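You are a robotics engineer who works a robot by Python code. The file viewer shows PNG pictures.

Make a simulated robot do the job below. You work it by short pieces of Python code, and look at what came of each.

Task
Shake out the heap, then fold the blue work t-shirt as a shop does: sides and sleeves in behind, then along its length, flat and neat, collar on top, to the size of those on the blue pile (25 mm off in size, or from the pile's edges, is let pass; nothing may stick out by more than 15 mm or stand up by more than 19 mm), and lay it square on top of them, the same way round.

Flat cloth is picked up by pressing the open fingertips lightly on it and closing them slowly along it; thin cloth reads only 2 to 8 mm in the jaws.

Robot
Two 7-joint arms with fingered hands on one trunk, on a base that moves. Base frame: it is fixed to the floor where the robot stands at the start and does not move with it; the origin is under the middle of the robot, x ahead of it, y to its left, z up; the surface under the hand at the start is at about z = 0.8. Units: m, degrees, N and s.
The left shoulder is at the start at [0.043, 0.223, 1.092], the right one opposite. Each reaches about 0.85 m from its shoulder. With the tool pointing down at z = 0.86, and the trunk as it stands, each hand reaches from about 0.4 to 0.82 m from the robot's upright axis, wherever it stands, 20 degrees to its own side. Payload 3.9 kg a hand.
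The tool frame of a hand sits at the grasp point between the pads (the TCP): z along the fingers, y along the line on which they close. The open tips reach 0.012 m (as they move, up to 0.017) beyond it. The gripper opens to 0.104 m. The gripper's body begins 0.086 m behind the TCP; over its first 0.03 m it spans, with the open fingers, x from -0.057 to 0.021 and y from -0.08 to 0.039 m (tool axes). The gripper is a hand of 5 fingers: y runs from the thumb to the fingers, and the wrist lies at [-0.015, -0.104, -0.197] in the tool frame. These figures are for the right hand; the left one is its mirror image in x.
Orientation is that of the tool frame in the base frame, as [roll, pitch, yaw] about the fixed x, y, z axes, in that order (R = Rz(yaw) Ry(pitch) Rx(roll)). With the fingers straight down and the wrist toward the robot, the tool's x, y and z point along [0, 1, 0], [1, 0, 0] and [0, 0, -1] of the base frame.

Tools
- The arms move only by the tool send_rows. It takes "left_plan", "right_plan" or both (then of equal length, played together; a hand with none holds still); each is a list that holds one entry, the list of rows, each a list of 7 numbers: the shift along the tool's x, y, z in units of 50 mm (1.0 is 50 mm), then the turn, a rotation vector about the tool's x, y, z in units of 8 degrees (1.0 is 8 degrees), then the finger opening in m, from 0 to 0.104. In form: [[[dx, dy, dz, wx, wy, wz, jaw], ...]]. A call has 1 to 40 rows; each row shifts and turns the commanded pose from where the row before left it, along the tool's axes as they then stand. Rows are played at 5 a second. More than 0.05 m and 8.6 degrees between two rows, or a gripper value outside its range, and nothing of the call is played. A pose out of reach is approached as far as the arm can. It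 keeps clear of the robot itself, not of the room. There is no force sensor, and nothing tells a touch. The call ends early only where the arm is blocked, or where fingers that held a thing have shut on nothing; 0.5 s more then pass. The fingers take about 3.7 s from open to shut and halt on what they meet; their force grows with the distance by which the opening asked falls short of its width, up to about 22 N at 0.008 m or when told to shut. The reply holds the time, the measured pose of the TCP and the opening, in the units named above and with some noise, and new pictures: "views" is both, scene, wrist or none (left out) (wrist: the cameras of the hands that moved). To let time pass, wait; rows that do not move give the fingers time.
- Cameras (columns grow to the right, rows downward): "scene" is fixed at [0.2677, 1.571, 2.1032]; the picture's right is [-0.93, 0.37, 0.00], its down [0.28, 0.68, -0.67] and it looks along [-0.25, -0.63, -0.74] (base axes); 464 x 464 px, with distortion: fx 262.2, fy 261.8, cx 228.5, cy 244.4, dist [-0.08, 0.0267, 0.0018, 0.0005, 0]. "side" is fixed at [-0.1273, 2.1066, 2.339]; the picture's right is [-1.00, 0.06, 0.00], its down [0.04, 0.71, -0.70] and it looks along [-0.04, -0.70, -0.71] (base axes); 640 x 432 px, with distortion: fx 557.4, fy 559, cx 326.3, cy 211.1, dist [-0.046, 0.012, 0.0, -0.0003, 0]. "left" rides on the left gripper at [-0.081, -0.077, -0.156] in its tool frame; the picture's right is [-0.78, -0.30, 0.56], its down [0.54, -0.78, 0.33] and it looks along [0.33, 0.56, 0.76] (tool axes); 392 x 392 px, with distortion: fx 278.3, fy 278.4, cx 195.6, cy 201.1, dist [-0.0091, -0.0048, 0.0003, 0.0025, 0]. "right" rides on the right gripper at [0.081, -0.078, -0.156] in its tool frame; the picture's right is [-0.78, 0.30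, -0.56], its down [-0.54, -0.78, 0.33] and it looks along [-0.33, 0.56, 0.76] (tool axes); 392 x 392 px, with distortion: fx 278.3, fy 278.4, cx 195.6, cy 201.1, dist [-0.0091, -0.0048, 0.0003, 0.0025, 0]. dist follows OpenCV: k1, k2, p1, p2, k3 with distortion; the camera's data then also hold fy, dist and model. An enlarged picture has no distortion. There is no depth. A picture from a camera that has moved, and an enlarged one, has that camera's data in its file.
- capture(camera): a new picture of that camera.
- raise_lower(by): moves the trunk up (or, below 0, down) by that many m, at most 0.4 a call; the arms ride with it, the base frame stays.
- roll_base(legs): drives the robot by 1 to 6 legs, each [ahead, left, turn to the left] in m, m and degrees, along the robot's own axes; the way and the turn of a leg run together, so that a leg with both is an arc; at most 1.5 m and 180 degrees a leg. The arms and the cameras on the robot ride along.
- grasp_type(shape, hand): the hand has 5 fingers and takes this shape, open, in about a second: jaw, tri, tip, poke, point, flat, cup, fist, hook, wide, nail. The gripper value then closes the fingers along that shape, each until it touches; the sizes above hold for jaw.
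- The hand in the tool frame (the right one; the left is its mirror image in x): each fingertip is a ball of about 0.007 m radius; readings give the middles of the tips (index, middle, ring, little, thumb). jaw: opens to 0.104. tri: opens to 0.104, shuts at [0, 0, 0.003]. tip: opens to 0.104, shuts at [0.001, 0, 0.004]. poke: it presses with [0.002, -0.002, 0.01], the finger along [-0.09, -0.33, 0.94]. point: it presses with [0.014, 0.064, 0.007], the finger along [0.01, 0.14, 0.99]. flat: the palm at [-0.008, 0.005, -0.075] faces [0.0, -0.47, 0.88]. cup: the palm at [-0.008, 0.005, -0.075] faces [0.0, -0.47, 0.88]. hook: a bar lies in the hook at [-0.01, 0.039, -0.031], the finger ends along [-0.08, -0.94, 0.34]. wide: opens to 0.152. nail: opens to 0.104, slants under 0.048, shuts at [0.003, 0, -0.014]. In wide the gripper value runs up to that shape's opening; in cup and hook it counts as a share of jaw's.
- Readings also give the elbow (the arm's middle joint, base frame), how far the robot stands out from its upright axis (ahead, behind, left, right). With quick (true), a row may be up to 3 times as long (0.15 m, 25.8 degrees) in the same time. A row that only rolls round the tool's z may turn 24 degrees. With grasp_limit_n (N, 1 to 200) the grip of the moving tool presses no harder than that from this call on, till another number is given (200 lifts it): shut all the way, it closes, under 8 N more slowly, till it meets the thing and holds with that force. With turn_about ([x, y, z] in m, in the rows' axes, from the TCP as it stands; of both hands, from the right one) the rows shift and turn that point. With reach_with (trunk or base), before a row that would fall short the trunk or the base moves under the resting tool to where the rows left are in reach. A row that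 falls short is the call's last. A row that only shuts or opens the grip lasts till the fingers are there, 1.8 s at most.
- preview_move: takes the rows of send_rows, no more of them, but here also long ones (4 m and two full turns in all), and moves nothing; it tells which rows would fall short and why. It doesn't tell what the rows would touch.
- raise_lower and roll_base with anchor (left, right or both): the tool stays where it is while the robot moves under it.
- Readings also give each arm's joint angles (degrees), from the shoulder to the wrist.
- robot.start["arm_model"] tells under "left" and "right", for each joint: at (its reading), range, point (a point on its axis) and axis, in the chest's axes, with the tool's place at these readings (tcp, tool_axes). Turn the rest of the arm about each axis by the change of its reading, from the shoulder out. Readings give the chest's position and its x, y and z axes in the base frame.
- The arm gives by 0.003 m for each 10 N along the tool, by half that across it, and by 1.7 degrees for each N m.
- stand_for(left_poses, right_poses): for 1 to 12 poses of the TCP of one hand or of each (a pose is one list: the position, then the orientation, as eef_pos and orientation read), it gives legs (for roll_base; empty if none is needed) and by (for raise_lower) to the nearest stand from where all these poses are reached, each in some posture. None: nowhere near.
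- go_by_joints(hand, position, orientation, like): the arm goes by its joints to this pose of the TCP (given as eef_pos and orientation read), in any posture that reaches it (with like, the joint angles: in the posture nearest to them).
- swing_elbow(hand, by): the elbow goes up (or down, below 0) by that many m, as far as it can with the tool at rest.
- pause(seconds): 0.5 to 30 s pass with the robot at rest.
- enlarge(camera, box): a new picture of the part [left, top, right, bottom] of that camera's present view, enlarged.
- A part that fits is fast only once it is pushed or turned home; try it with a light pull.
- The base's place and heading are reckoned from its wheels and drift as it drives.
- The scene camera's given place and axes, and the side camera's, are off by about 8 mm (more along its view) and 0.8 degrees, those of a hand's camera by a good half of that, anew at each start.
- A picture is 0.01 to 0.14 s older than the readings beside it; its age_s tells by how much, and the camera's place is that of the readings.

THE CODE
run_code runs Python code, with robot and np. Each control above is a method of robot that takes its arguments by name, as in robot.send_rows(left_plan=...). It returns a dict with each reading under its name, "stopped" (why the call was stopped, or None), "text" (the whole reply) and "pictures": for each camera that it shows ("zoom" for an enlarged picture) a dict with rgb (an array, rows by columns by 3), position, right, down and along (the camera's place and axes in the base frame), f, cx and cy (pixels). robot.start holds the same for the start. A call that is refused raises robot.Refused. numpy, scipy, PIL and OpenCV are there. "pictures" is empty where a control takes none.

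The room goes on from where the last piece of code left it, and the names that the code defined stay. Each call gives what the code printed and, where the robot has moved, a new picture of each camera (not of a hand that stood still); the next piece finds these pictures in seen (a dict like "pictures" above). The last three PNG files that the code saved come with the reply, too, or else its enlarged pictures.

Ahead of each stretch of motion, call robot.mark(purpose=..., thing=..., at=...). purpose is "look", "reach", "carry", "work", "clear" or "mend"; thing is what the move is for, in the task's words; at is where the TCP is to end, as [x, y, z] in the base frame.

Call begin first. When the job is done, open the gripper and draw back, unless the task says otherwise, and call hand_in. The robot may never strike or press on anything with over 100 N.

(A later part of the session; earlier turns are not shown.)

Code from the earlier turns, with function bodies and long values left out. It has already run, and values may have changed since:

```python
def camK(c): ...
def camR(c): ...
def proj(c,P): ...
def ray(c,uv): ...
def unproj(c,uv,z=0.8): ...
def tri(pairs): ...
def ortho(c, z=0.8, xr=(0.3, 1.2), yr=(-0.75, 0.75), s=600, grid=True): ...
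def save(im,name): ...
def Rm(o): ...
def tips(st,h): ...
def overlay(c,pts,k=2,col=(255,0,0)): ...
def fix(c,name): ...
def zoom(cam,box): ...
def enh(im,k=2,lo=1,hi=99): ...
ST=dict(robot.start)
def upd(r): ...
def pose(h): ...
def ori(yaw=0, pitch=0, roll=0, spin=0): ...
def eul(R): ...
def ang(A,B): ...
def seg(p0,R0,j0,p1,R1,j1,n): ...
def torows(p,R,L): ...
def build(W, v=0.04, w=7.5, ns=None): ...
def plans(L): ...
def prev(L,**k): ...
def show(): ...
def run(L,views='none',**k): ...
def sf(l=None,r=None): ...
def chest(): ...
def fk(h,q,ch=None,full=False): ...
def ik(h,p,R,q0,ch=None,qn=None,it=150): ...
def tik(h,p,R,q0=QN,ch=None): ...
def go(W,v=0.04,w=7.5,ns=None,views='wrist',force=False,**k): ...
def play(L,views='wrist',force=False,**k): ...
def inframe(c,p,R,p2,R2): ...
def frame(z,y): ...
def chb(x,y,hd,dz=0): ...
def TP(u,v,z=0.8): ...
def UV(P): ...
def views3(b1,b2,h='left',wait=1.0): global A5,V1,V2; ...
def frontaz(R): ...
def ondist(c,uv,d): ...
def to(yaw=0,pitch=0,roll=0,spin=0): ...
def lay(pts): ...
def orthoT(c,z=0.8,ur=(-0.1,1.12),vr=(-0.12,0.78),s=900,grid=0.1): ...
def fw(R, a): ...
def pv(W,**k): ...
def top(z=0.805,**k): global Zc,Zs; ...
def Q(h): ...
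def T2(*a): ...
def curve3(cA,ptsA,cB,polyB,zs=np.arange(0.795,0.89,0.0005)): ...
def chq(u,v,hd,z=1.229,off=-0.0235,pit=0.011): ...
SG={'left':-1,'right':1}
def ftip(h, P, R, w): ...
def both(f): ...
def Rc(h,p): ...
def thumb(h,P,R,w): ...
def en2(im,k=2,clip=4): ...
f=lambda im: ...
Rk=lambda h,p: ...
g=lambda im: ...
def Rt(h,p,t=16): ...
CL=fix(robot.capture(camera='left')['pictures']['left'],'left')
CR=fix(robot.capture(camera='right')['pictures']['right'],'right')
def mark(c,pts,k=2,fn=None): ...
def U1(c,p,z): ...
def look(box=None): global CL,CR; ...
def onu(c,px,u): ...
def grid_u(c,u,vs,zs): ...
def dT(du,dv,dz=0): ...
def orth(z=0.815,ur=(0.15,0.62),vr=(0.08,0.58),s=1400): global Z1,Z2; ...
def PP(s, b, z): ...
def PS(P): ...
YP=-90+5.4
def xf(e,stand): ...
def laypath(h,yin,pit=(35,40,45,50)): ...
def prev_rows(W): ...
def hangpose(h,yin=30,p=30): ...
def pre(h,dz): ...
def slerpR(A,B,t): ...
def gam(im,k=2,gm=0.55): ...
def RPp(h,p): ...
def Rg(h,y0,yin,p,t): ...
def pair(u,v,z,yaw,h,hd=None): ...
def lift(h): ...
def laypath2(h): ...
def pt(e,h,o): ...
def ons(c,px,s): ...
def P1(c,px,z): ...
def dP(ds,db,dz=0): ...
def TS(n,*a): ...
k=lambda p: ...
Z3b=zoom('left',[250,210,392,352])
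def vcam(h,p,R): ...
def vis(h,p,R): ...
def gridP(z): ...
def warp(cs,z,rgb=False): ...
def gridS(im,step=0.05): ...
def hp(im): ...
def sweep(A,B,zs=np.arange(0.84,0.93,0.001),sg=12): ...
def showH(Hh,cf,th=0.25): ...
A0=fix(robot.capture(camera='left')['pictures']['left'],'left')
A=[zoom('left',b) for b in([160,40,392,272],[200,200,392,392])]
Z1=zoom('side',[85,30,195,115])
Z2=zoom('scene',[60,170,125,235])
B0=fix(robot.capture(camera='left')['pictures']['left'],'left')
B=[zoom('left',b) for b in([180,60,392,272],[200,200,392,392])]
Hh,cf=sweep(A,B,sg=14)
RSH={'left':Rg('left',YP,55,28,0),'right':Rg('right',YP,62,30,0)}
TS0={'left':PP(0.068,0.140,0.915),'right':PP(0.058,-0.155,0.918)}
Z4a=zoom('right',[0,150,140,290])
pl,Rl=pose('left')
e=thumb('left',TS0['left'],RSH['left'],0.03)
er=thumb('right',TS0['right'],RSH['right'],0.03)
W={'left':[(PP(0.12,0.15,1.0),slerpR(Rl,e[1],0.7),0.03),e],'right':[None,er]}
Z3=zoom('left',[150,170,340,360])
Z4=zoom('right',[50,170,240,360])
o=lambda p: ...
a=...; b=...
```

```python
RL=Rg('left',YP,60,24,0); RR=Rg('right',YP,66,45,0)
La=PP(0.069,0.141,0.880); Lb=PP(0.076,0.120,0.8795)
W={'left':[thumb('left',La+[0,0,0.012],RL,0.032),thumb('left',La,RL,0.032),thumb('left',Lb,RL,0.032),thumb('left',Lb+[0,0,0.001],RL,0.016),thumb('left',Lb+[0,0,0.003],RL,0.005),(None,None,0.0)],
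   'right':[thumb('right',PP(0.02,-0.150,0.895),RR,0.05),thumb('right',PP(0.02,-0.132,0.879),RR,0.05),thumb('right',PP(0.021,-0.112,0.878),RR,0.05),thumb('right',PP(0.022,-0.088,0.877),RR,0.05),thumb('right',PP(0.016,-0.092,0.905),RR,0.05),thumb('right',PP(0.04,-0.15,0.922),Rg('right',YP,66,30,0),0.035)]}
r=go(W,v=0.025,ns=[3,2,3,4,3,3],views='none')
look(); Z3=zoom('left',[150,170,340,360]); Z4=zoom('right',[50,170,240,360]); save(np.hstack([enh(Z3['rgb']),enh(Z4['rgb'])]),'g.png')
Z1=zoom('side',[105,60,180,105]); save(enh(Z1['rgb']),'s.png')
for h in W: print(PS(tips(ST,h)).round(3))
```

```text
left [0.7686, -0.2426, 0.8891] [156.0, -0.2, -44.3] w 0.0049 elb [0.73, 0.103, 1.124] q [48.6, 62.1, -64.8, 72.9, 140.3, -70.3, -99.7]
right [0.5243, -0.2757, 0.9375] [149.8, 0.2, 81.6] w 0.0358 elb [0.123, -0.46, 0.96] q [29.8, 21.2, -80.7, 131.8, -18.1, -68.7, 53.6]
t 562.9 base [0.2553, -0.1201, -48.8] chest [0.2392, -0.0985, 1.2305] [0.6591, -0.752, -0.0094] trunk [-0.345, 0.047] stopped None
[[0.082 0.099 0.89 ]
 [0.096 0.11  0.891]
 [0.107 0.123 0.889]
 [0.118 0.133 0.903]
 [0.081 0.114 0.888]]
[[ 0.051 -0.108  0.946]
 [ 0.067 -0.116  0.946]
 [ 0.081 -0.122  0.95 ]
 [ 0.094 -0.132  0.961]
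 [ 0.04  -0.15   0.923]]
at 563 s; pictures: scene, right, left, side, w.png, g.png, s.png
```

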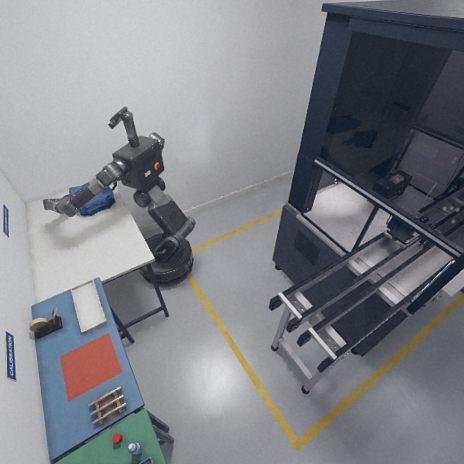

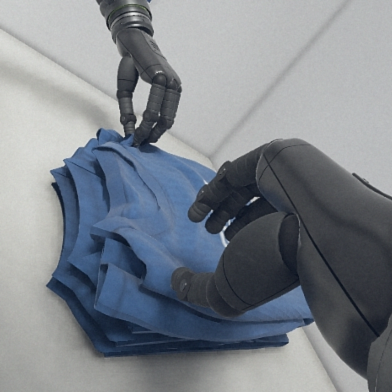

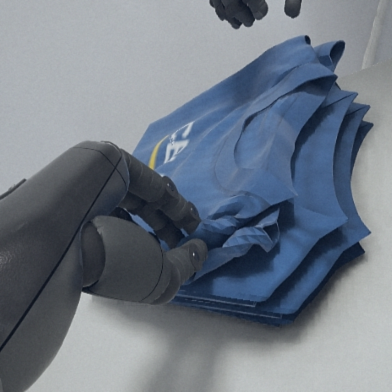

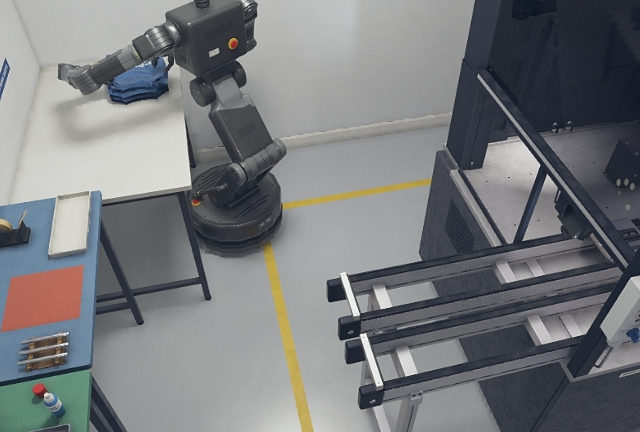

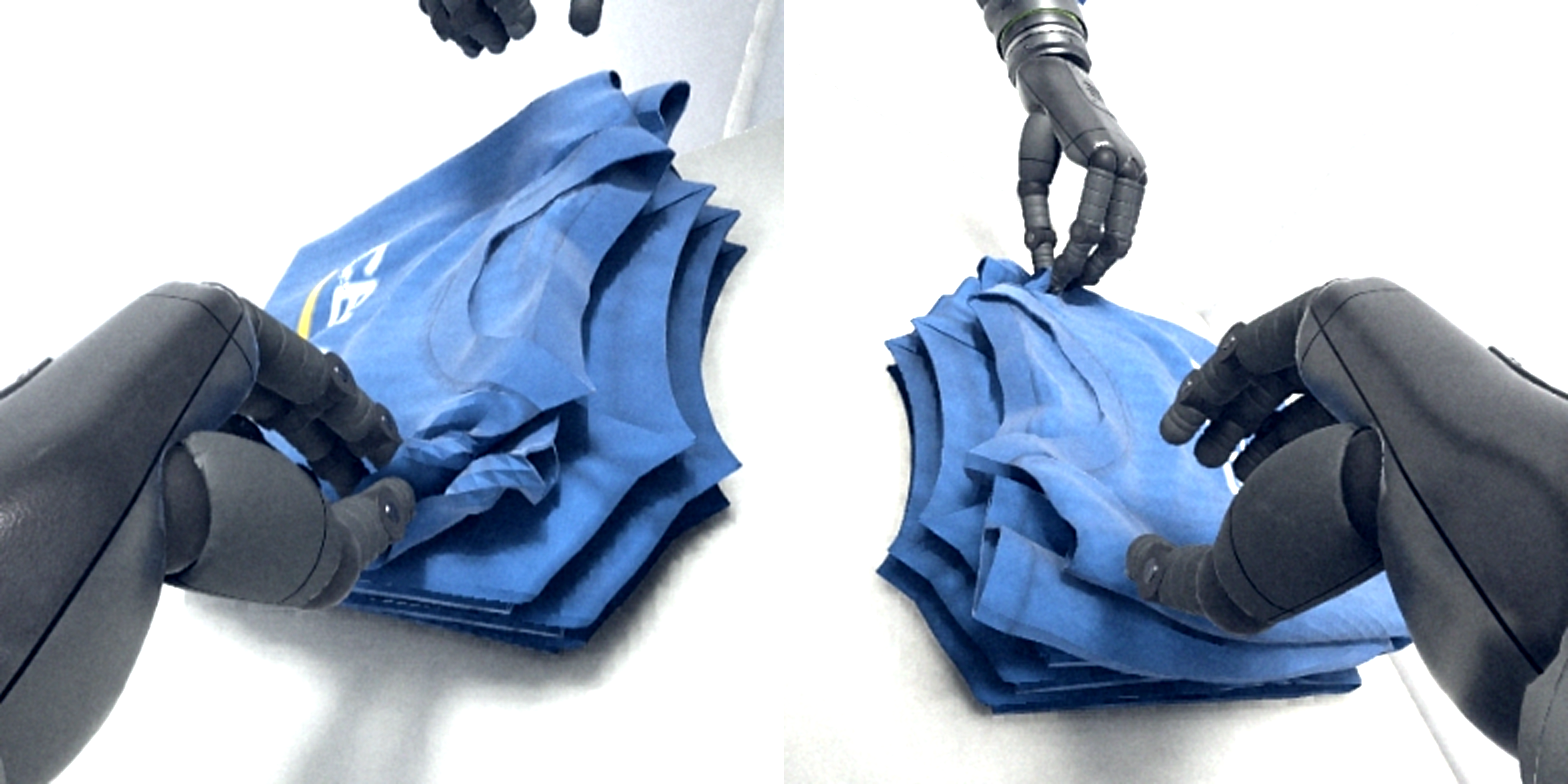

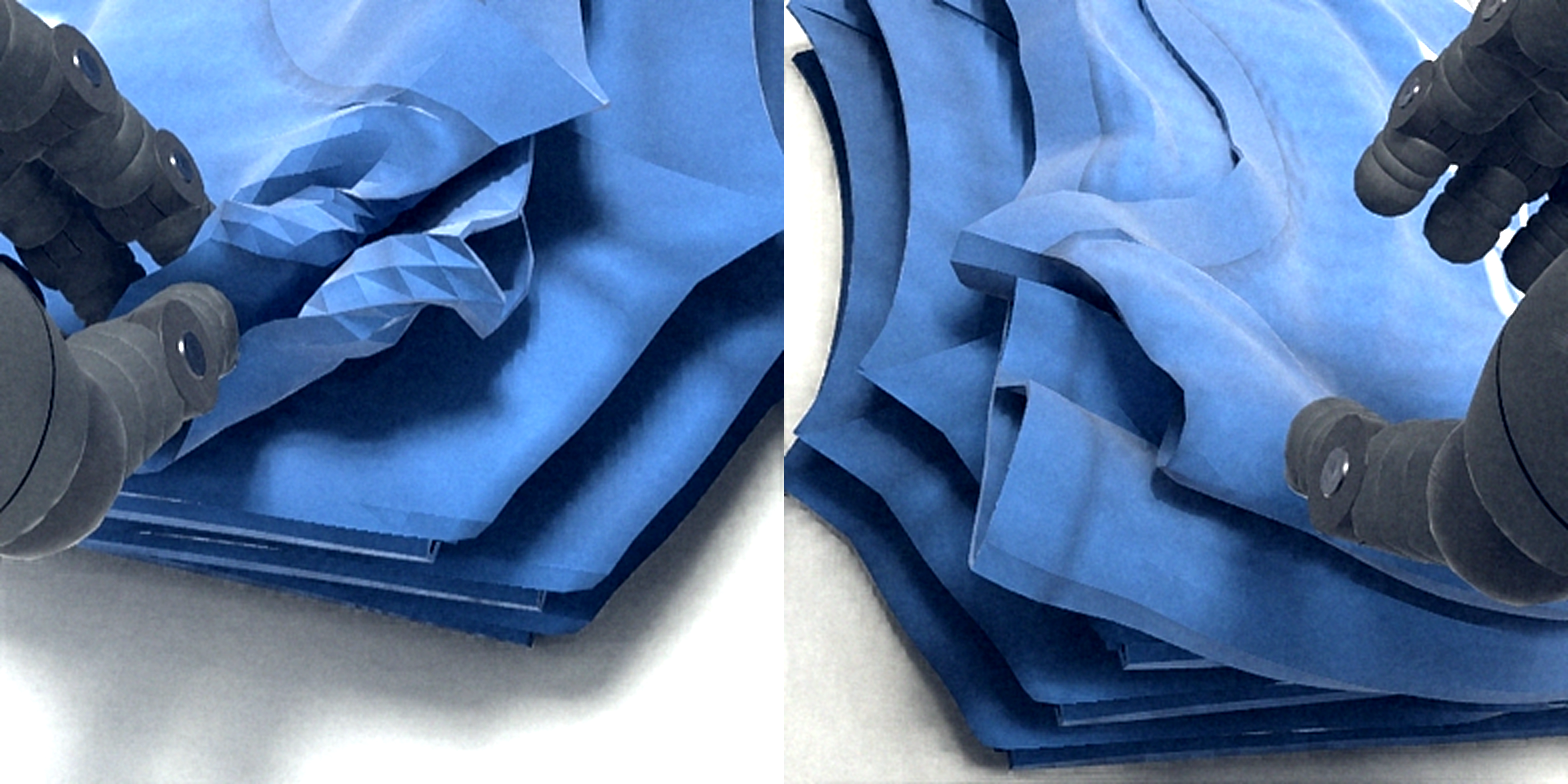

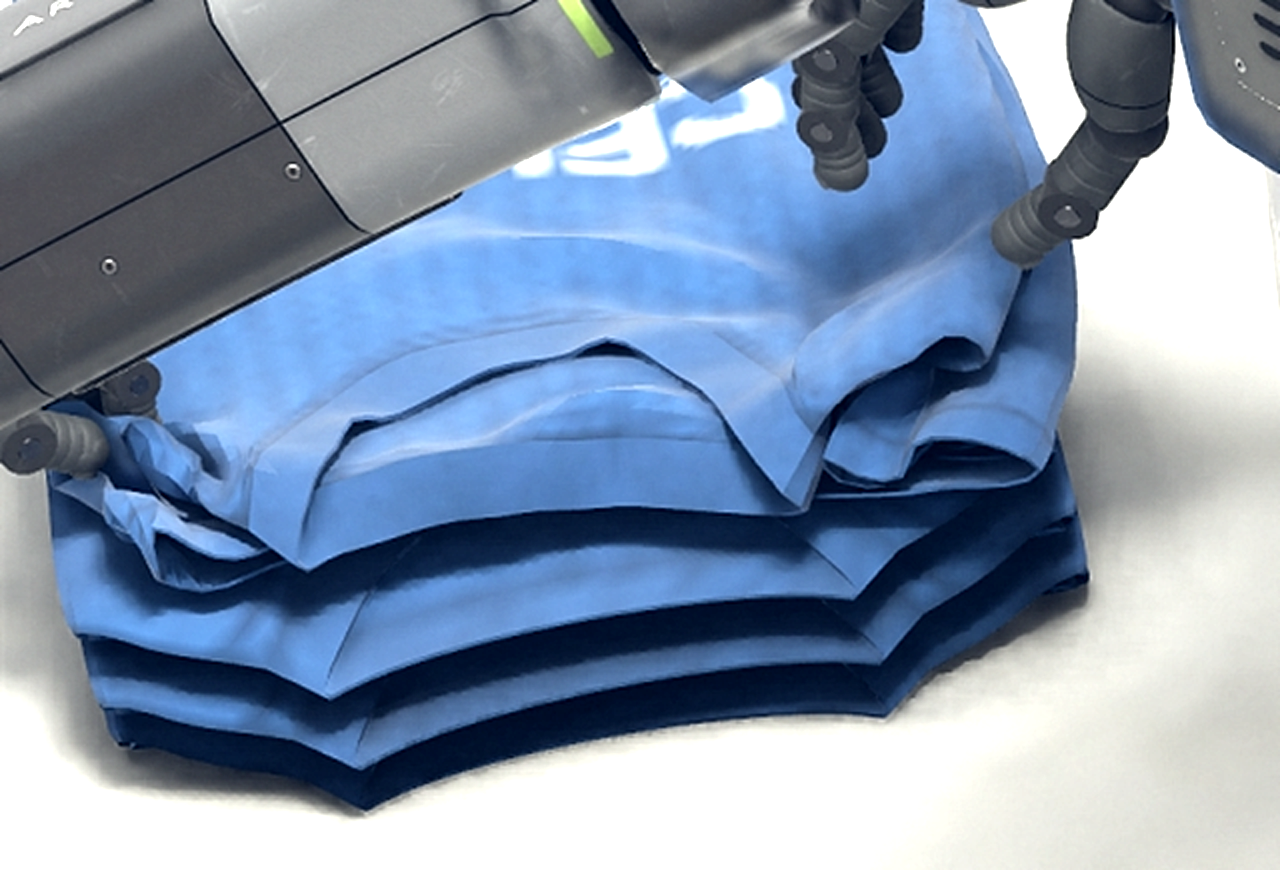

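```python
TS('near top',(CL,(613,72)),(CR,o((1068,523)))); 
TS('near corner',(Z4,o((1163,467))),(Z1,(985,370))); TS('near top S',(Z4,o((1183,390))),(Z1,(948,336))); TS('hem ridge',(Z4,o((1027,384))),(Z1,(925,440))); TS('hem corner',(Z4,o((972,568))),(Z1,(1040,478)))
for z in(0.885,0.89,0.895): print(z,P1(Z4,o((1163,467)),z),P1(Z4,o((1280,520)),z-0.005),P1(Z4,o((1400,580)),z-0.012))
```

```text
near top [ 0.03  -0.118  0.905] [array([-0.2, -0. ]), array([-0.4,  0.1])]
near corner [ 0.042 -0.123  0.881] [array([-5.6,  6.7]), array([-3.4, -4. ])]
near top S [ 0.039 -0.115  0.895] [array([-5.2,  5.3]), array([-2.6, -3.6])]
hem ridge [ 0.021 -0.102  0.874] [array([-4.8,  5.4]), array([-2.9, -3.2])]
hem corner [ 0.016 -0.131  0.858] [array([-4. ,  6.2]), array([-3. , -2.2])]
0.885 [ 0.041 -0.123  0.885] [ 0.072 -0.129  0.88 ] [ 0.109 -0.137  0.873]
0.89 [ 0.037 -0.126  0.89 ] [ 0.066 -0.132  0.885] [ 0.103 -0.14   0.878]
0.895 [ 0.033 -0.13   0.895] [ 0.061 -0.135  0.89 ] [ 0.097 -0.143  0.883]
at 563 s; pictures: none, as the robot has not moved
```

```python
h='right'; RR=Rg(h,YP,68,30,0); Ra=PP(0.044,-0.152,0.888); Rb=PP(0.050,-0.130,0.887)
W={h:[thumb(h,Ra,RR,0.028),thumb(h,Rb,RR,0.028),thumb(h,Rb+[0,0,0.001],RR,0.014),thumb(h,Rb+[0,0,0.002],RR,0.004),(None,None,0.0)]}
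r=go(W,v=0.02,ns=[3,3,3,3,2],views='none')
W={'left':[(pose('left')[0]+dP(-0.012,0.012,0.016),Rg('left',YP,60,34,0),0.0)],'right':[(pose('right')[0]+dP(-0.004,-0.002,0.012),Rg('right',YP,70,36,0),0.0)]}
r=go(W,v=0.008,w=4,views='none')
look(); Z3=zoom('left',[150,170,340,360]); Z4=zoom('right',[50,170,240,360]); save(np.hstack([enh(Z3['rgb']),enh(Z4['rgb'])]),'g.png')
Z1=zoom('side',[105,60,180,105]); save(enh(Z1['rgb']),'s.png')
for h in W: print(PS(pose(h)[0]).round(3))
```

```text
left [0.7686, -0.2427, 0.8891] [156.0, -0.2, -44.3] w 0.0049 elb [0.73, 0.103, 1.124] q [48.6, 62.1, -64.8, 72.9, 140.3, -70.3, -99.7]
right [0.5329, -0.2777, 0.8968] [149.8, 0.2, 83.4] w 0.0062 elb [0.111, -0.459, 0.958] q [28.3, 22.9, -81.9, 125.2, -20.7, -59.6, 56.3]
t 566.4 base [0.2553, -0.1201, -48.8] chest [0.2393, -0.0986, 1.2303] [0.6591, -0.752, -0.0095] trunk [-0.345, 0.047] stopped None
left [0.7769, -0.228, 0.9047] [146.2, -0.3, -44.3] w 0.0049 elb [0.725, 0.107, 1.115] q [44.8, 61.7, -60.6, 66.0, 149.4, -78.6, -106.7]
right [0.5302, -0.2742, 0.9085] [144.3, 0.0, 85.8] w 0.0059 elb [0.095, -0.463, 0.96] q [27.3, 25.6, -82.6, 126.2, -26.6, -53.4, 59.3]
t 567.5 base [0.2553, -0.1201, -48.8] chest [0.2393, -0.0986, 1.2305] [0.6591, -0.752, -0.0094] trunk [-0.345, 0.047] stopped None
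[[0.069 0.125 0.905]]
[[ 0.048 -0.125  0.908]]
at 568 s; pictures: scene, right, left, side, w.png, g.png, s.png
```

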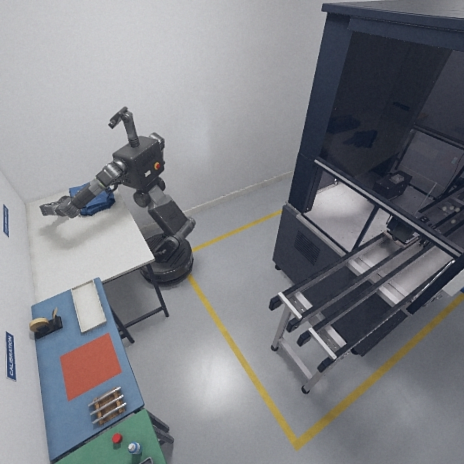

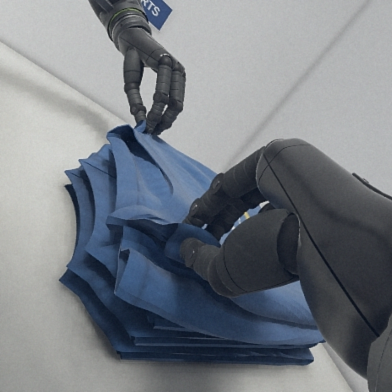

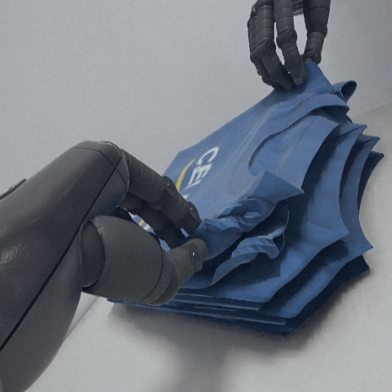

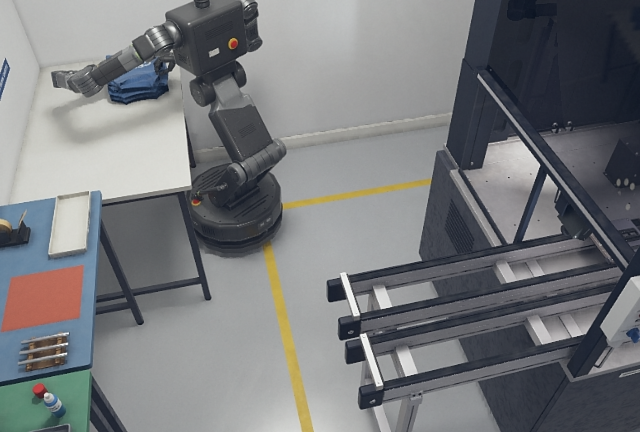

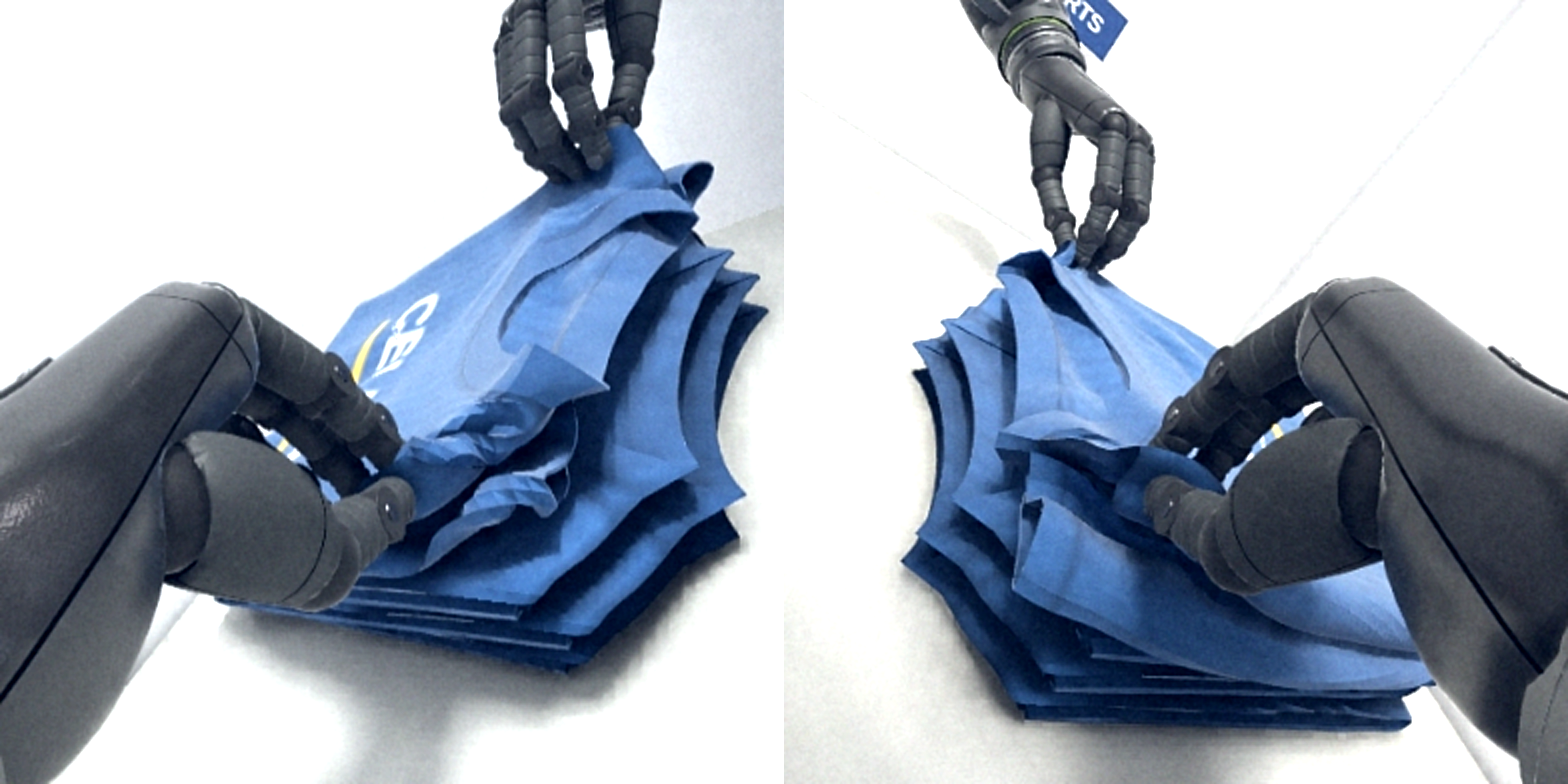

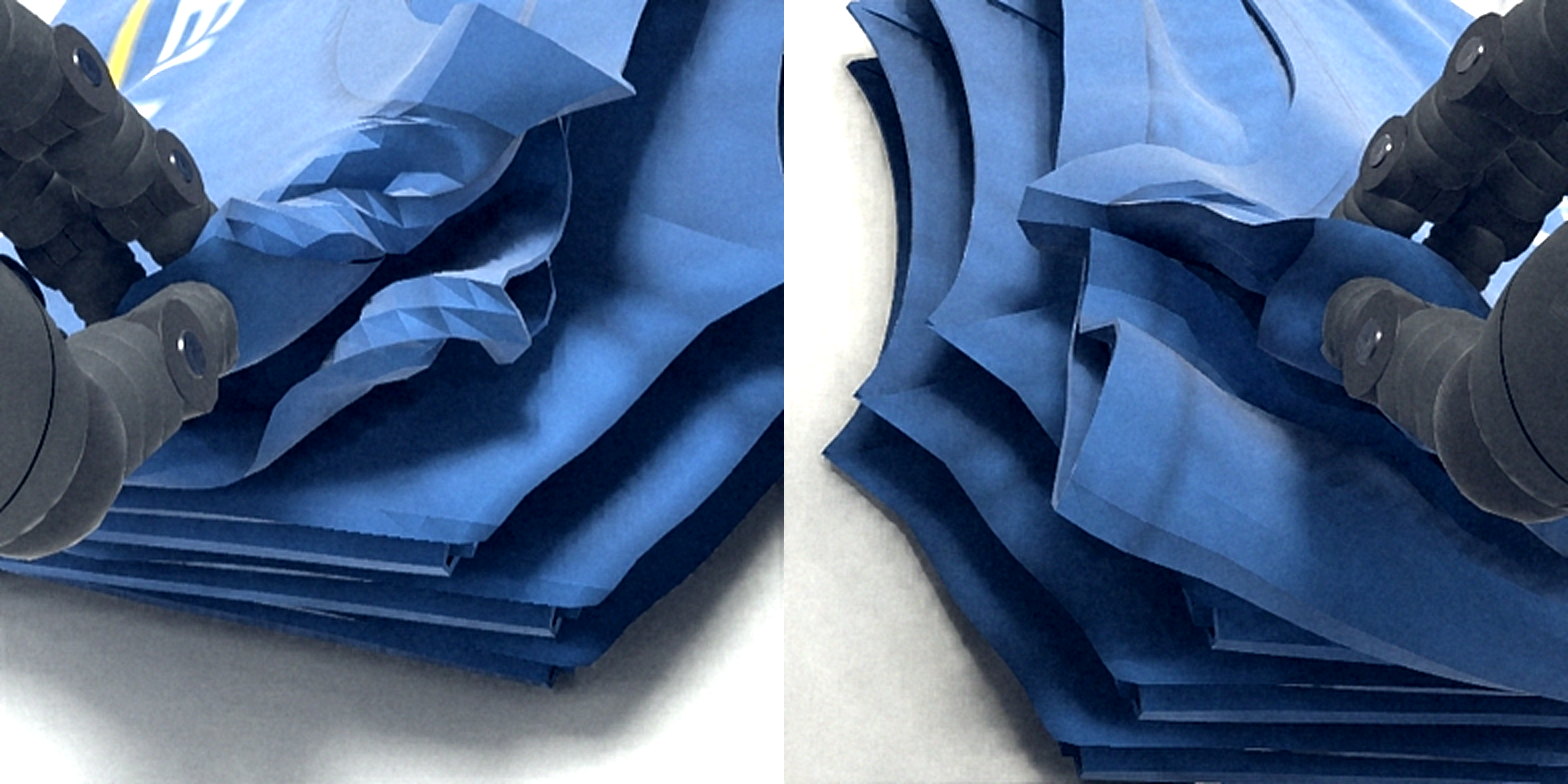

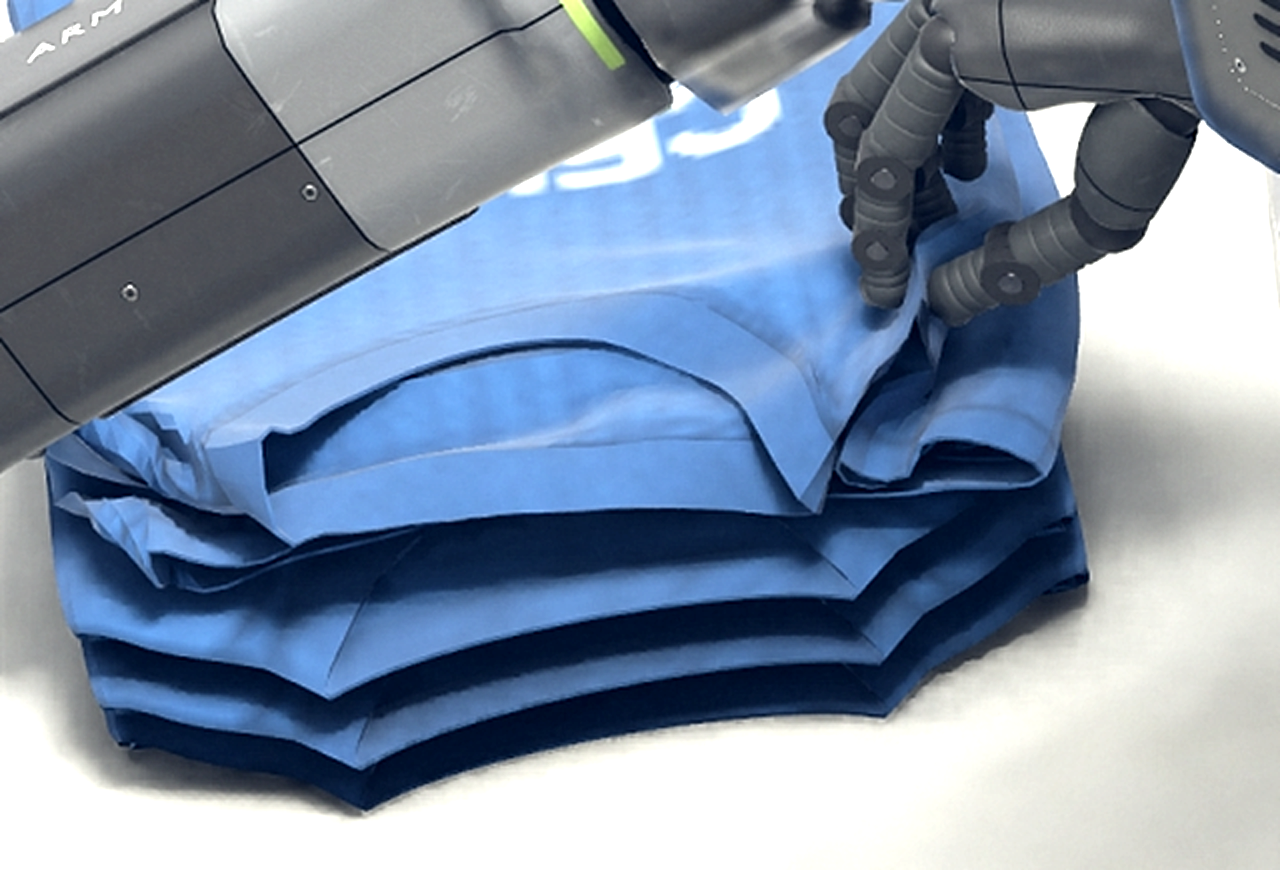

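```python
W={'left':[(PP(0.030,0.127,0.902),Rg('left',YP,64,40,0),0.0)],'right':[(PP(0.018,-0.126,0.904),Rg('right',YP,72,40,0),0.0)]}
robot.mark(purpose='mend',thing='shoulders of the blue work t-shirt',at=list(W['right'][0][0]))
r=go(W,v=0.008,w=4,views='none')
look(); Z3=zoom('left',[150,170,340,360]); Z4=zoom('right',[50,170,240,360]); save(np.hstack([enh(Z3['rgb']),enh(Z4['rgb'])]),'g.png')
Z1=zoom('side',[95,45,185,108]); save(enh(Z1['rgb']),'s.png')
```

```text
left [0.7685, -0.1885, 0.9023] [140.0, 0.2, -48.5] w 0.002 elb [0.712, 0.116, 1.092] q [34.8, 60.0, -47.2, 61.4, 147.7, -90.7, -109.4]
right [0.5209, -0.2453, 0.9048] [140.0, -0.3, 87.6] w 0.0059 elb [0.079, -0.441, 0.947] q [21.8, 25.2, -84.0, 125.6, -37.1, -49.1, 62.2]
t 569.8 base [0.2553, -0.1201, -48.8] chest [0.2391, -0.0983, 1.2298] [0.6591, -0.752, -0.0093] trunk [-0.345, 0.047] stopped None
at 571 s; pictures: scene, right, left, side, w.png, g.png, s.png
```

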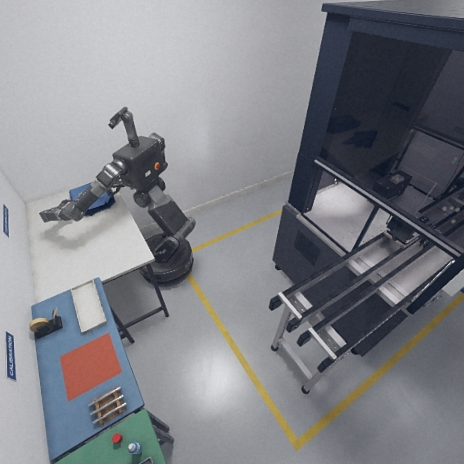

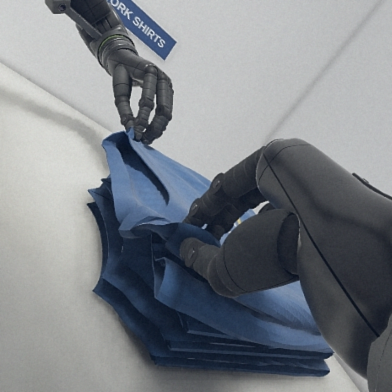

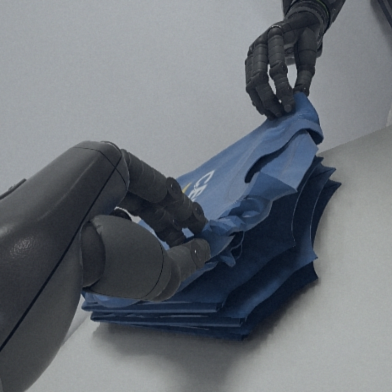

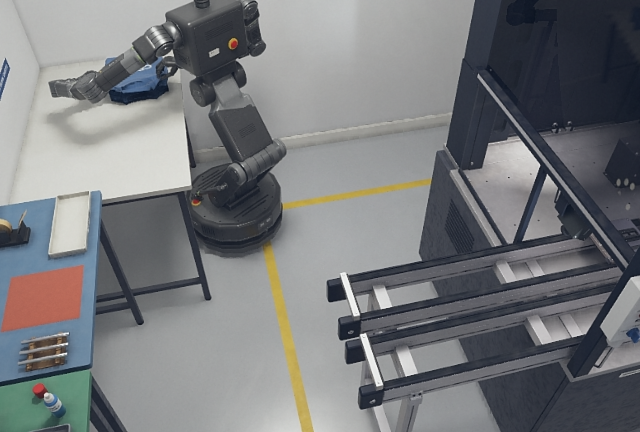

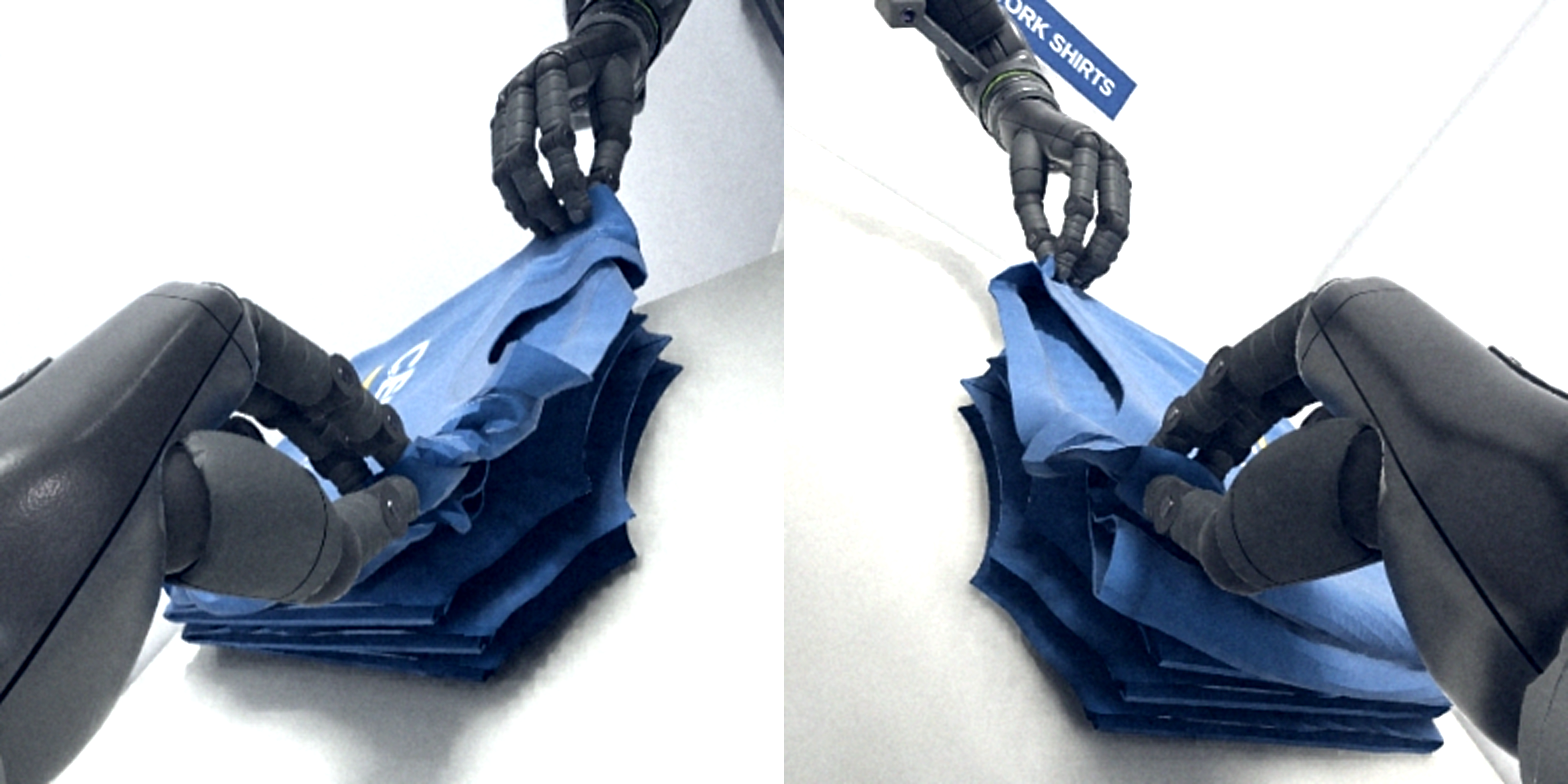

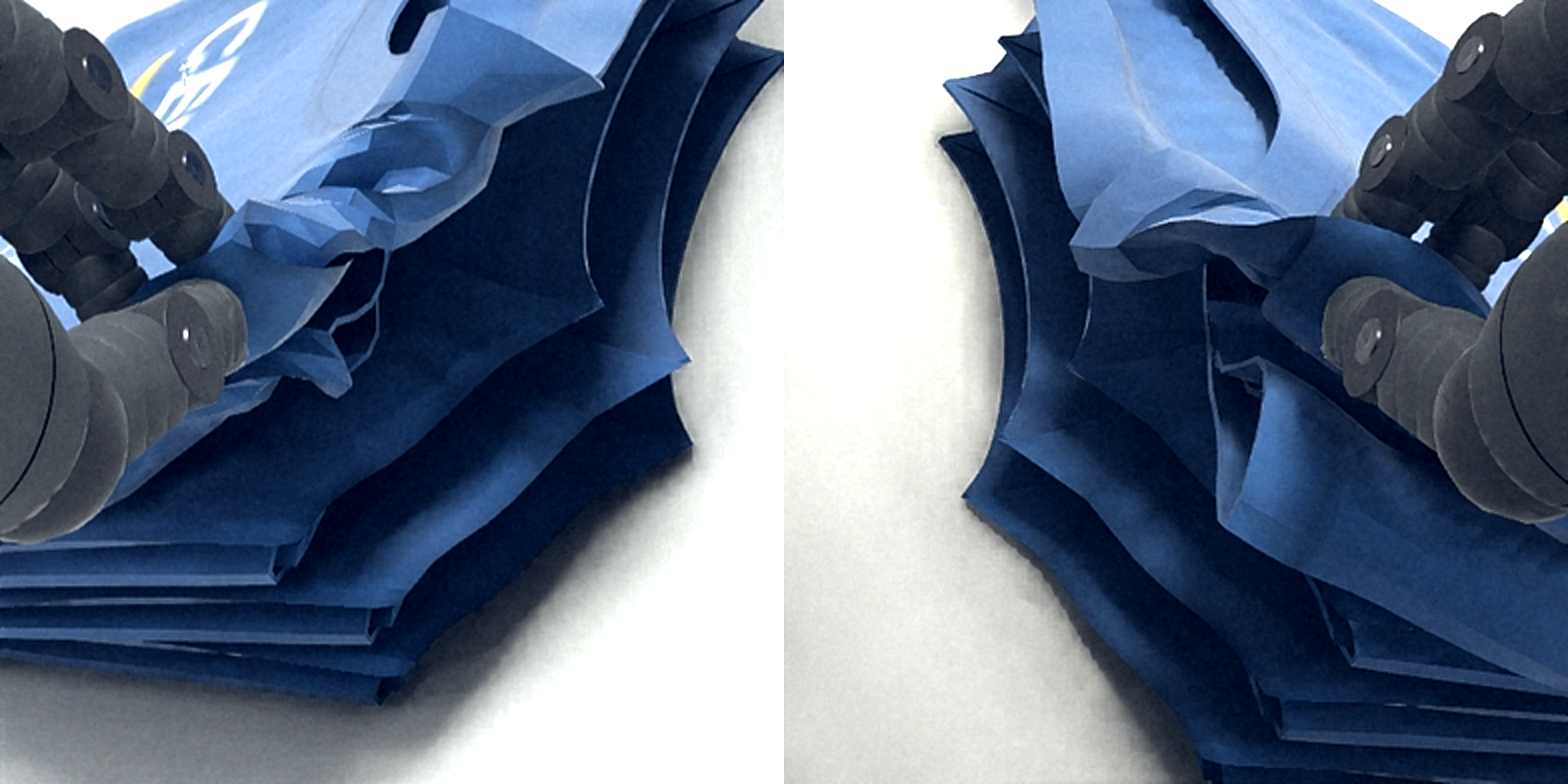

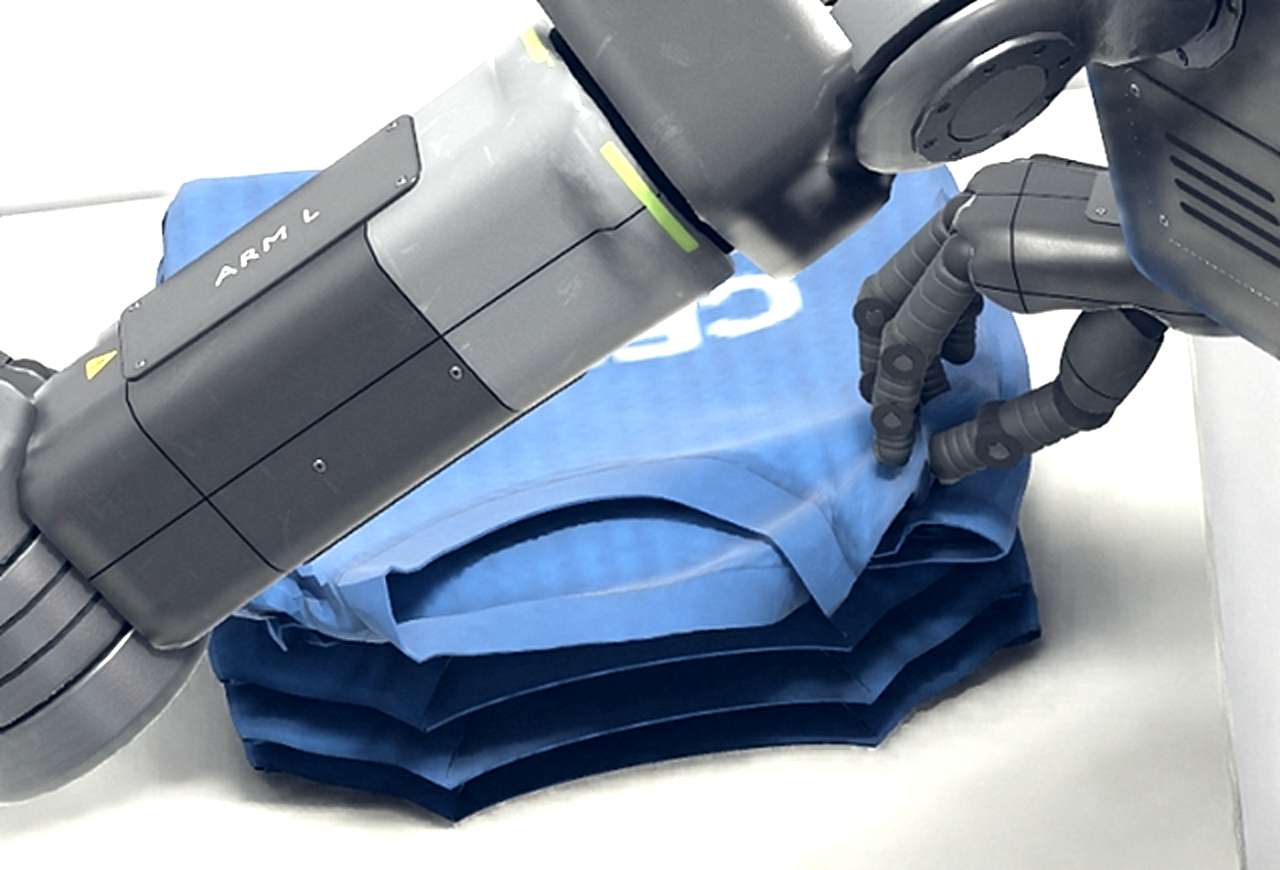

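```python
print('hem near',P1(Z4,o((1222,522)),0.864),'hem far',P1(Z3,(337,396),0.869),'pile sh',P1(Z3,(275,548),0.85),P1(Z4,o((1352,640)),0.85))
TS('far collar',(CL,(591,379)),(CR,o((990,285)))); TS('near collar',(CL,(648,278)),(CR,o((1022,463))))
W={}
for h,yi in(('left',60),('right',70)):
    p=pose(h)[0]+dP(0.001,SG[h]*0.001,-0.012); R=Rg(h,YP,yi,46,0); t=p+R@np.array([0,-0.010,0.003]); print(PS(t))
    W[h]=[(p,R,0.0),thumb(h,t,R,0.018),thumb(h,t+dP(0,-SG[h]*0.003,-0.001),R,0.04),thumb(h,t+dP(-0.004,-SG[h]*0.042,0.0),Rg(h,YP,yi-6,40,0),0.045),thumb(h,t+dP(0.03,-SG[h]*0.045,0.08),Rg(h,YP,yi-25,15,0),0.05)]
r=go({h:W[h][:1] for h in W},v=0.01,w=4,views='none')
robot.mark(purpose='clear',thing='shoulders of the blue work t-shirt',at=list(W['right'][-1][0]))
r=go({h:W[h][1:] for h in W},v=0.025,w=7.5,ns=[3,4,3,3],views='none')
look(); Z1=zoom('side',[95,45,185,108]); save(enh(Z1['rgb']),'s.png'); Z2=zoom('scene',[60,170,125,235]); save(enh(Z2['rgb']),'h.png')
```

```text
hem near [ 0.012 -0.132  0.864] hem far [0.032 0.107 0.869] pile sh [0.055 0.124 0.85 ] [ 0.051 -0.139  0.85 ]
far collar [-0.021  0.06   0.888] [array([-1.2, -0.4]), array([-0.8,  0.2])]
near collar [-0.011 -0.075  0.868] [array([-1. , -0.2]), array([-1.3,  0.3])]
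[[0.02771929 0.13036301 0.88102263]]
[[ 0.01686515 -0.12995038  0.88352263]]
left [0.7676, -0.1895, 0.8906] [134.2, 0.2, -44.8] w 0.0001 elb [0.701, 0.115, 1.071] q [29.1, 56.7, -41.0, 57.3, 150.0, -92.2, -111.5]
right [0.5226, -0.246, 0.8926] [133.8, -0.1, 85.4] w 0.0059 elb [0.057, -0.416, 0.936] q [14.9, 25.1, -81.6, 120.3, -54.0, -42.3, 71.9]
t 571.9 base [0.2553, -0.1201, -48.8] chest [0.2389, -0.0982, 1.2305] [0.6591, -0.752, -0.009] trunk [-0.345, 0.047] stopped None
left [0.8133, -0.2326, 0.9719] [164.8, -0.2, -19.3] w 0.0491 elb [0.715, 0.162, 1.15] q [36.5, 72.3, -39.3, 91.8, 119.7, -56.7, -62.1]
right [0.5088, -0.3019, 0.9751] [165.1, 0.3, 60.7] w 0.0484 elb [0.191, -0.376, 0.933] q [23.8, 2.1, -66.0, 133.1, -17.0, -104.7, 41.9]
t 575.4 base [0.2553, -0.1201, -48.8] chest [0.2398, -0.0981, 1.2309] [0.6591, -0.752, -0.0093] trunk [-0.345, 0.047] stopped None
at 575 s; pictures: scene, right, left, side, w.png, s.png, h.png
```

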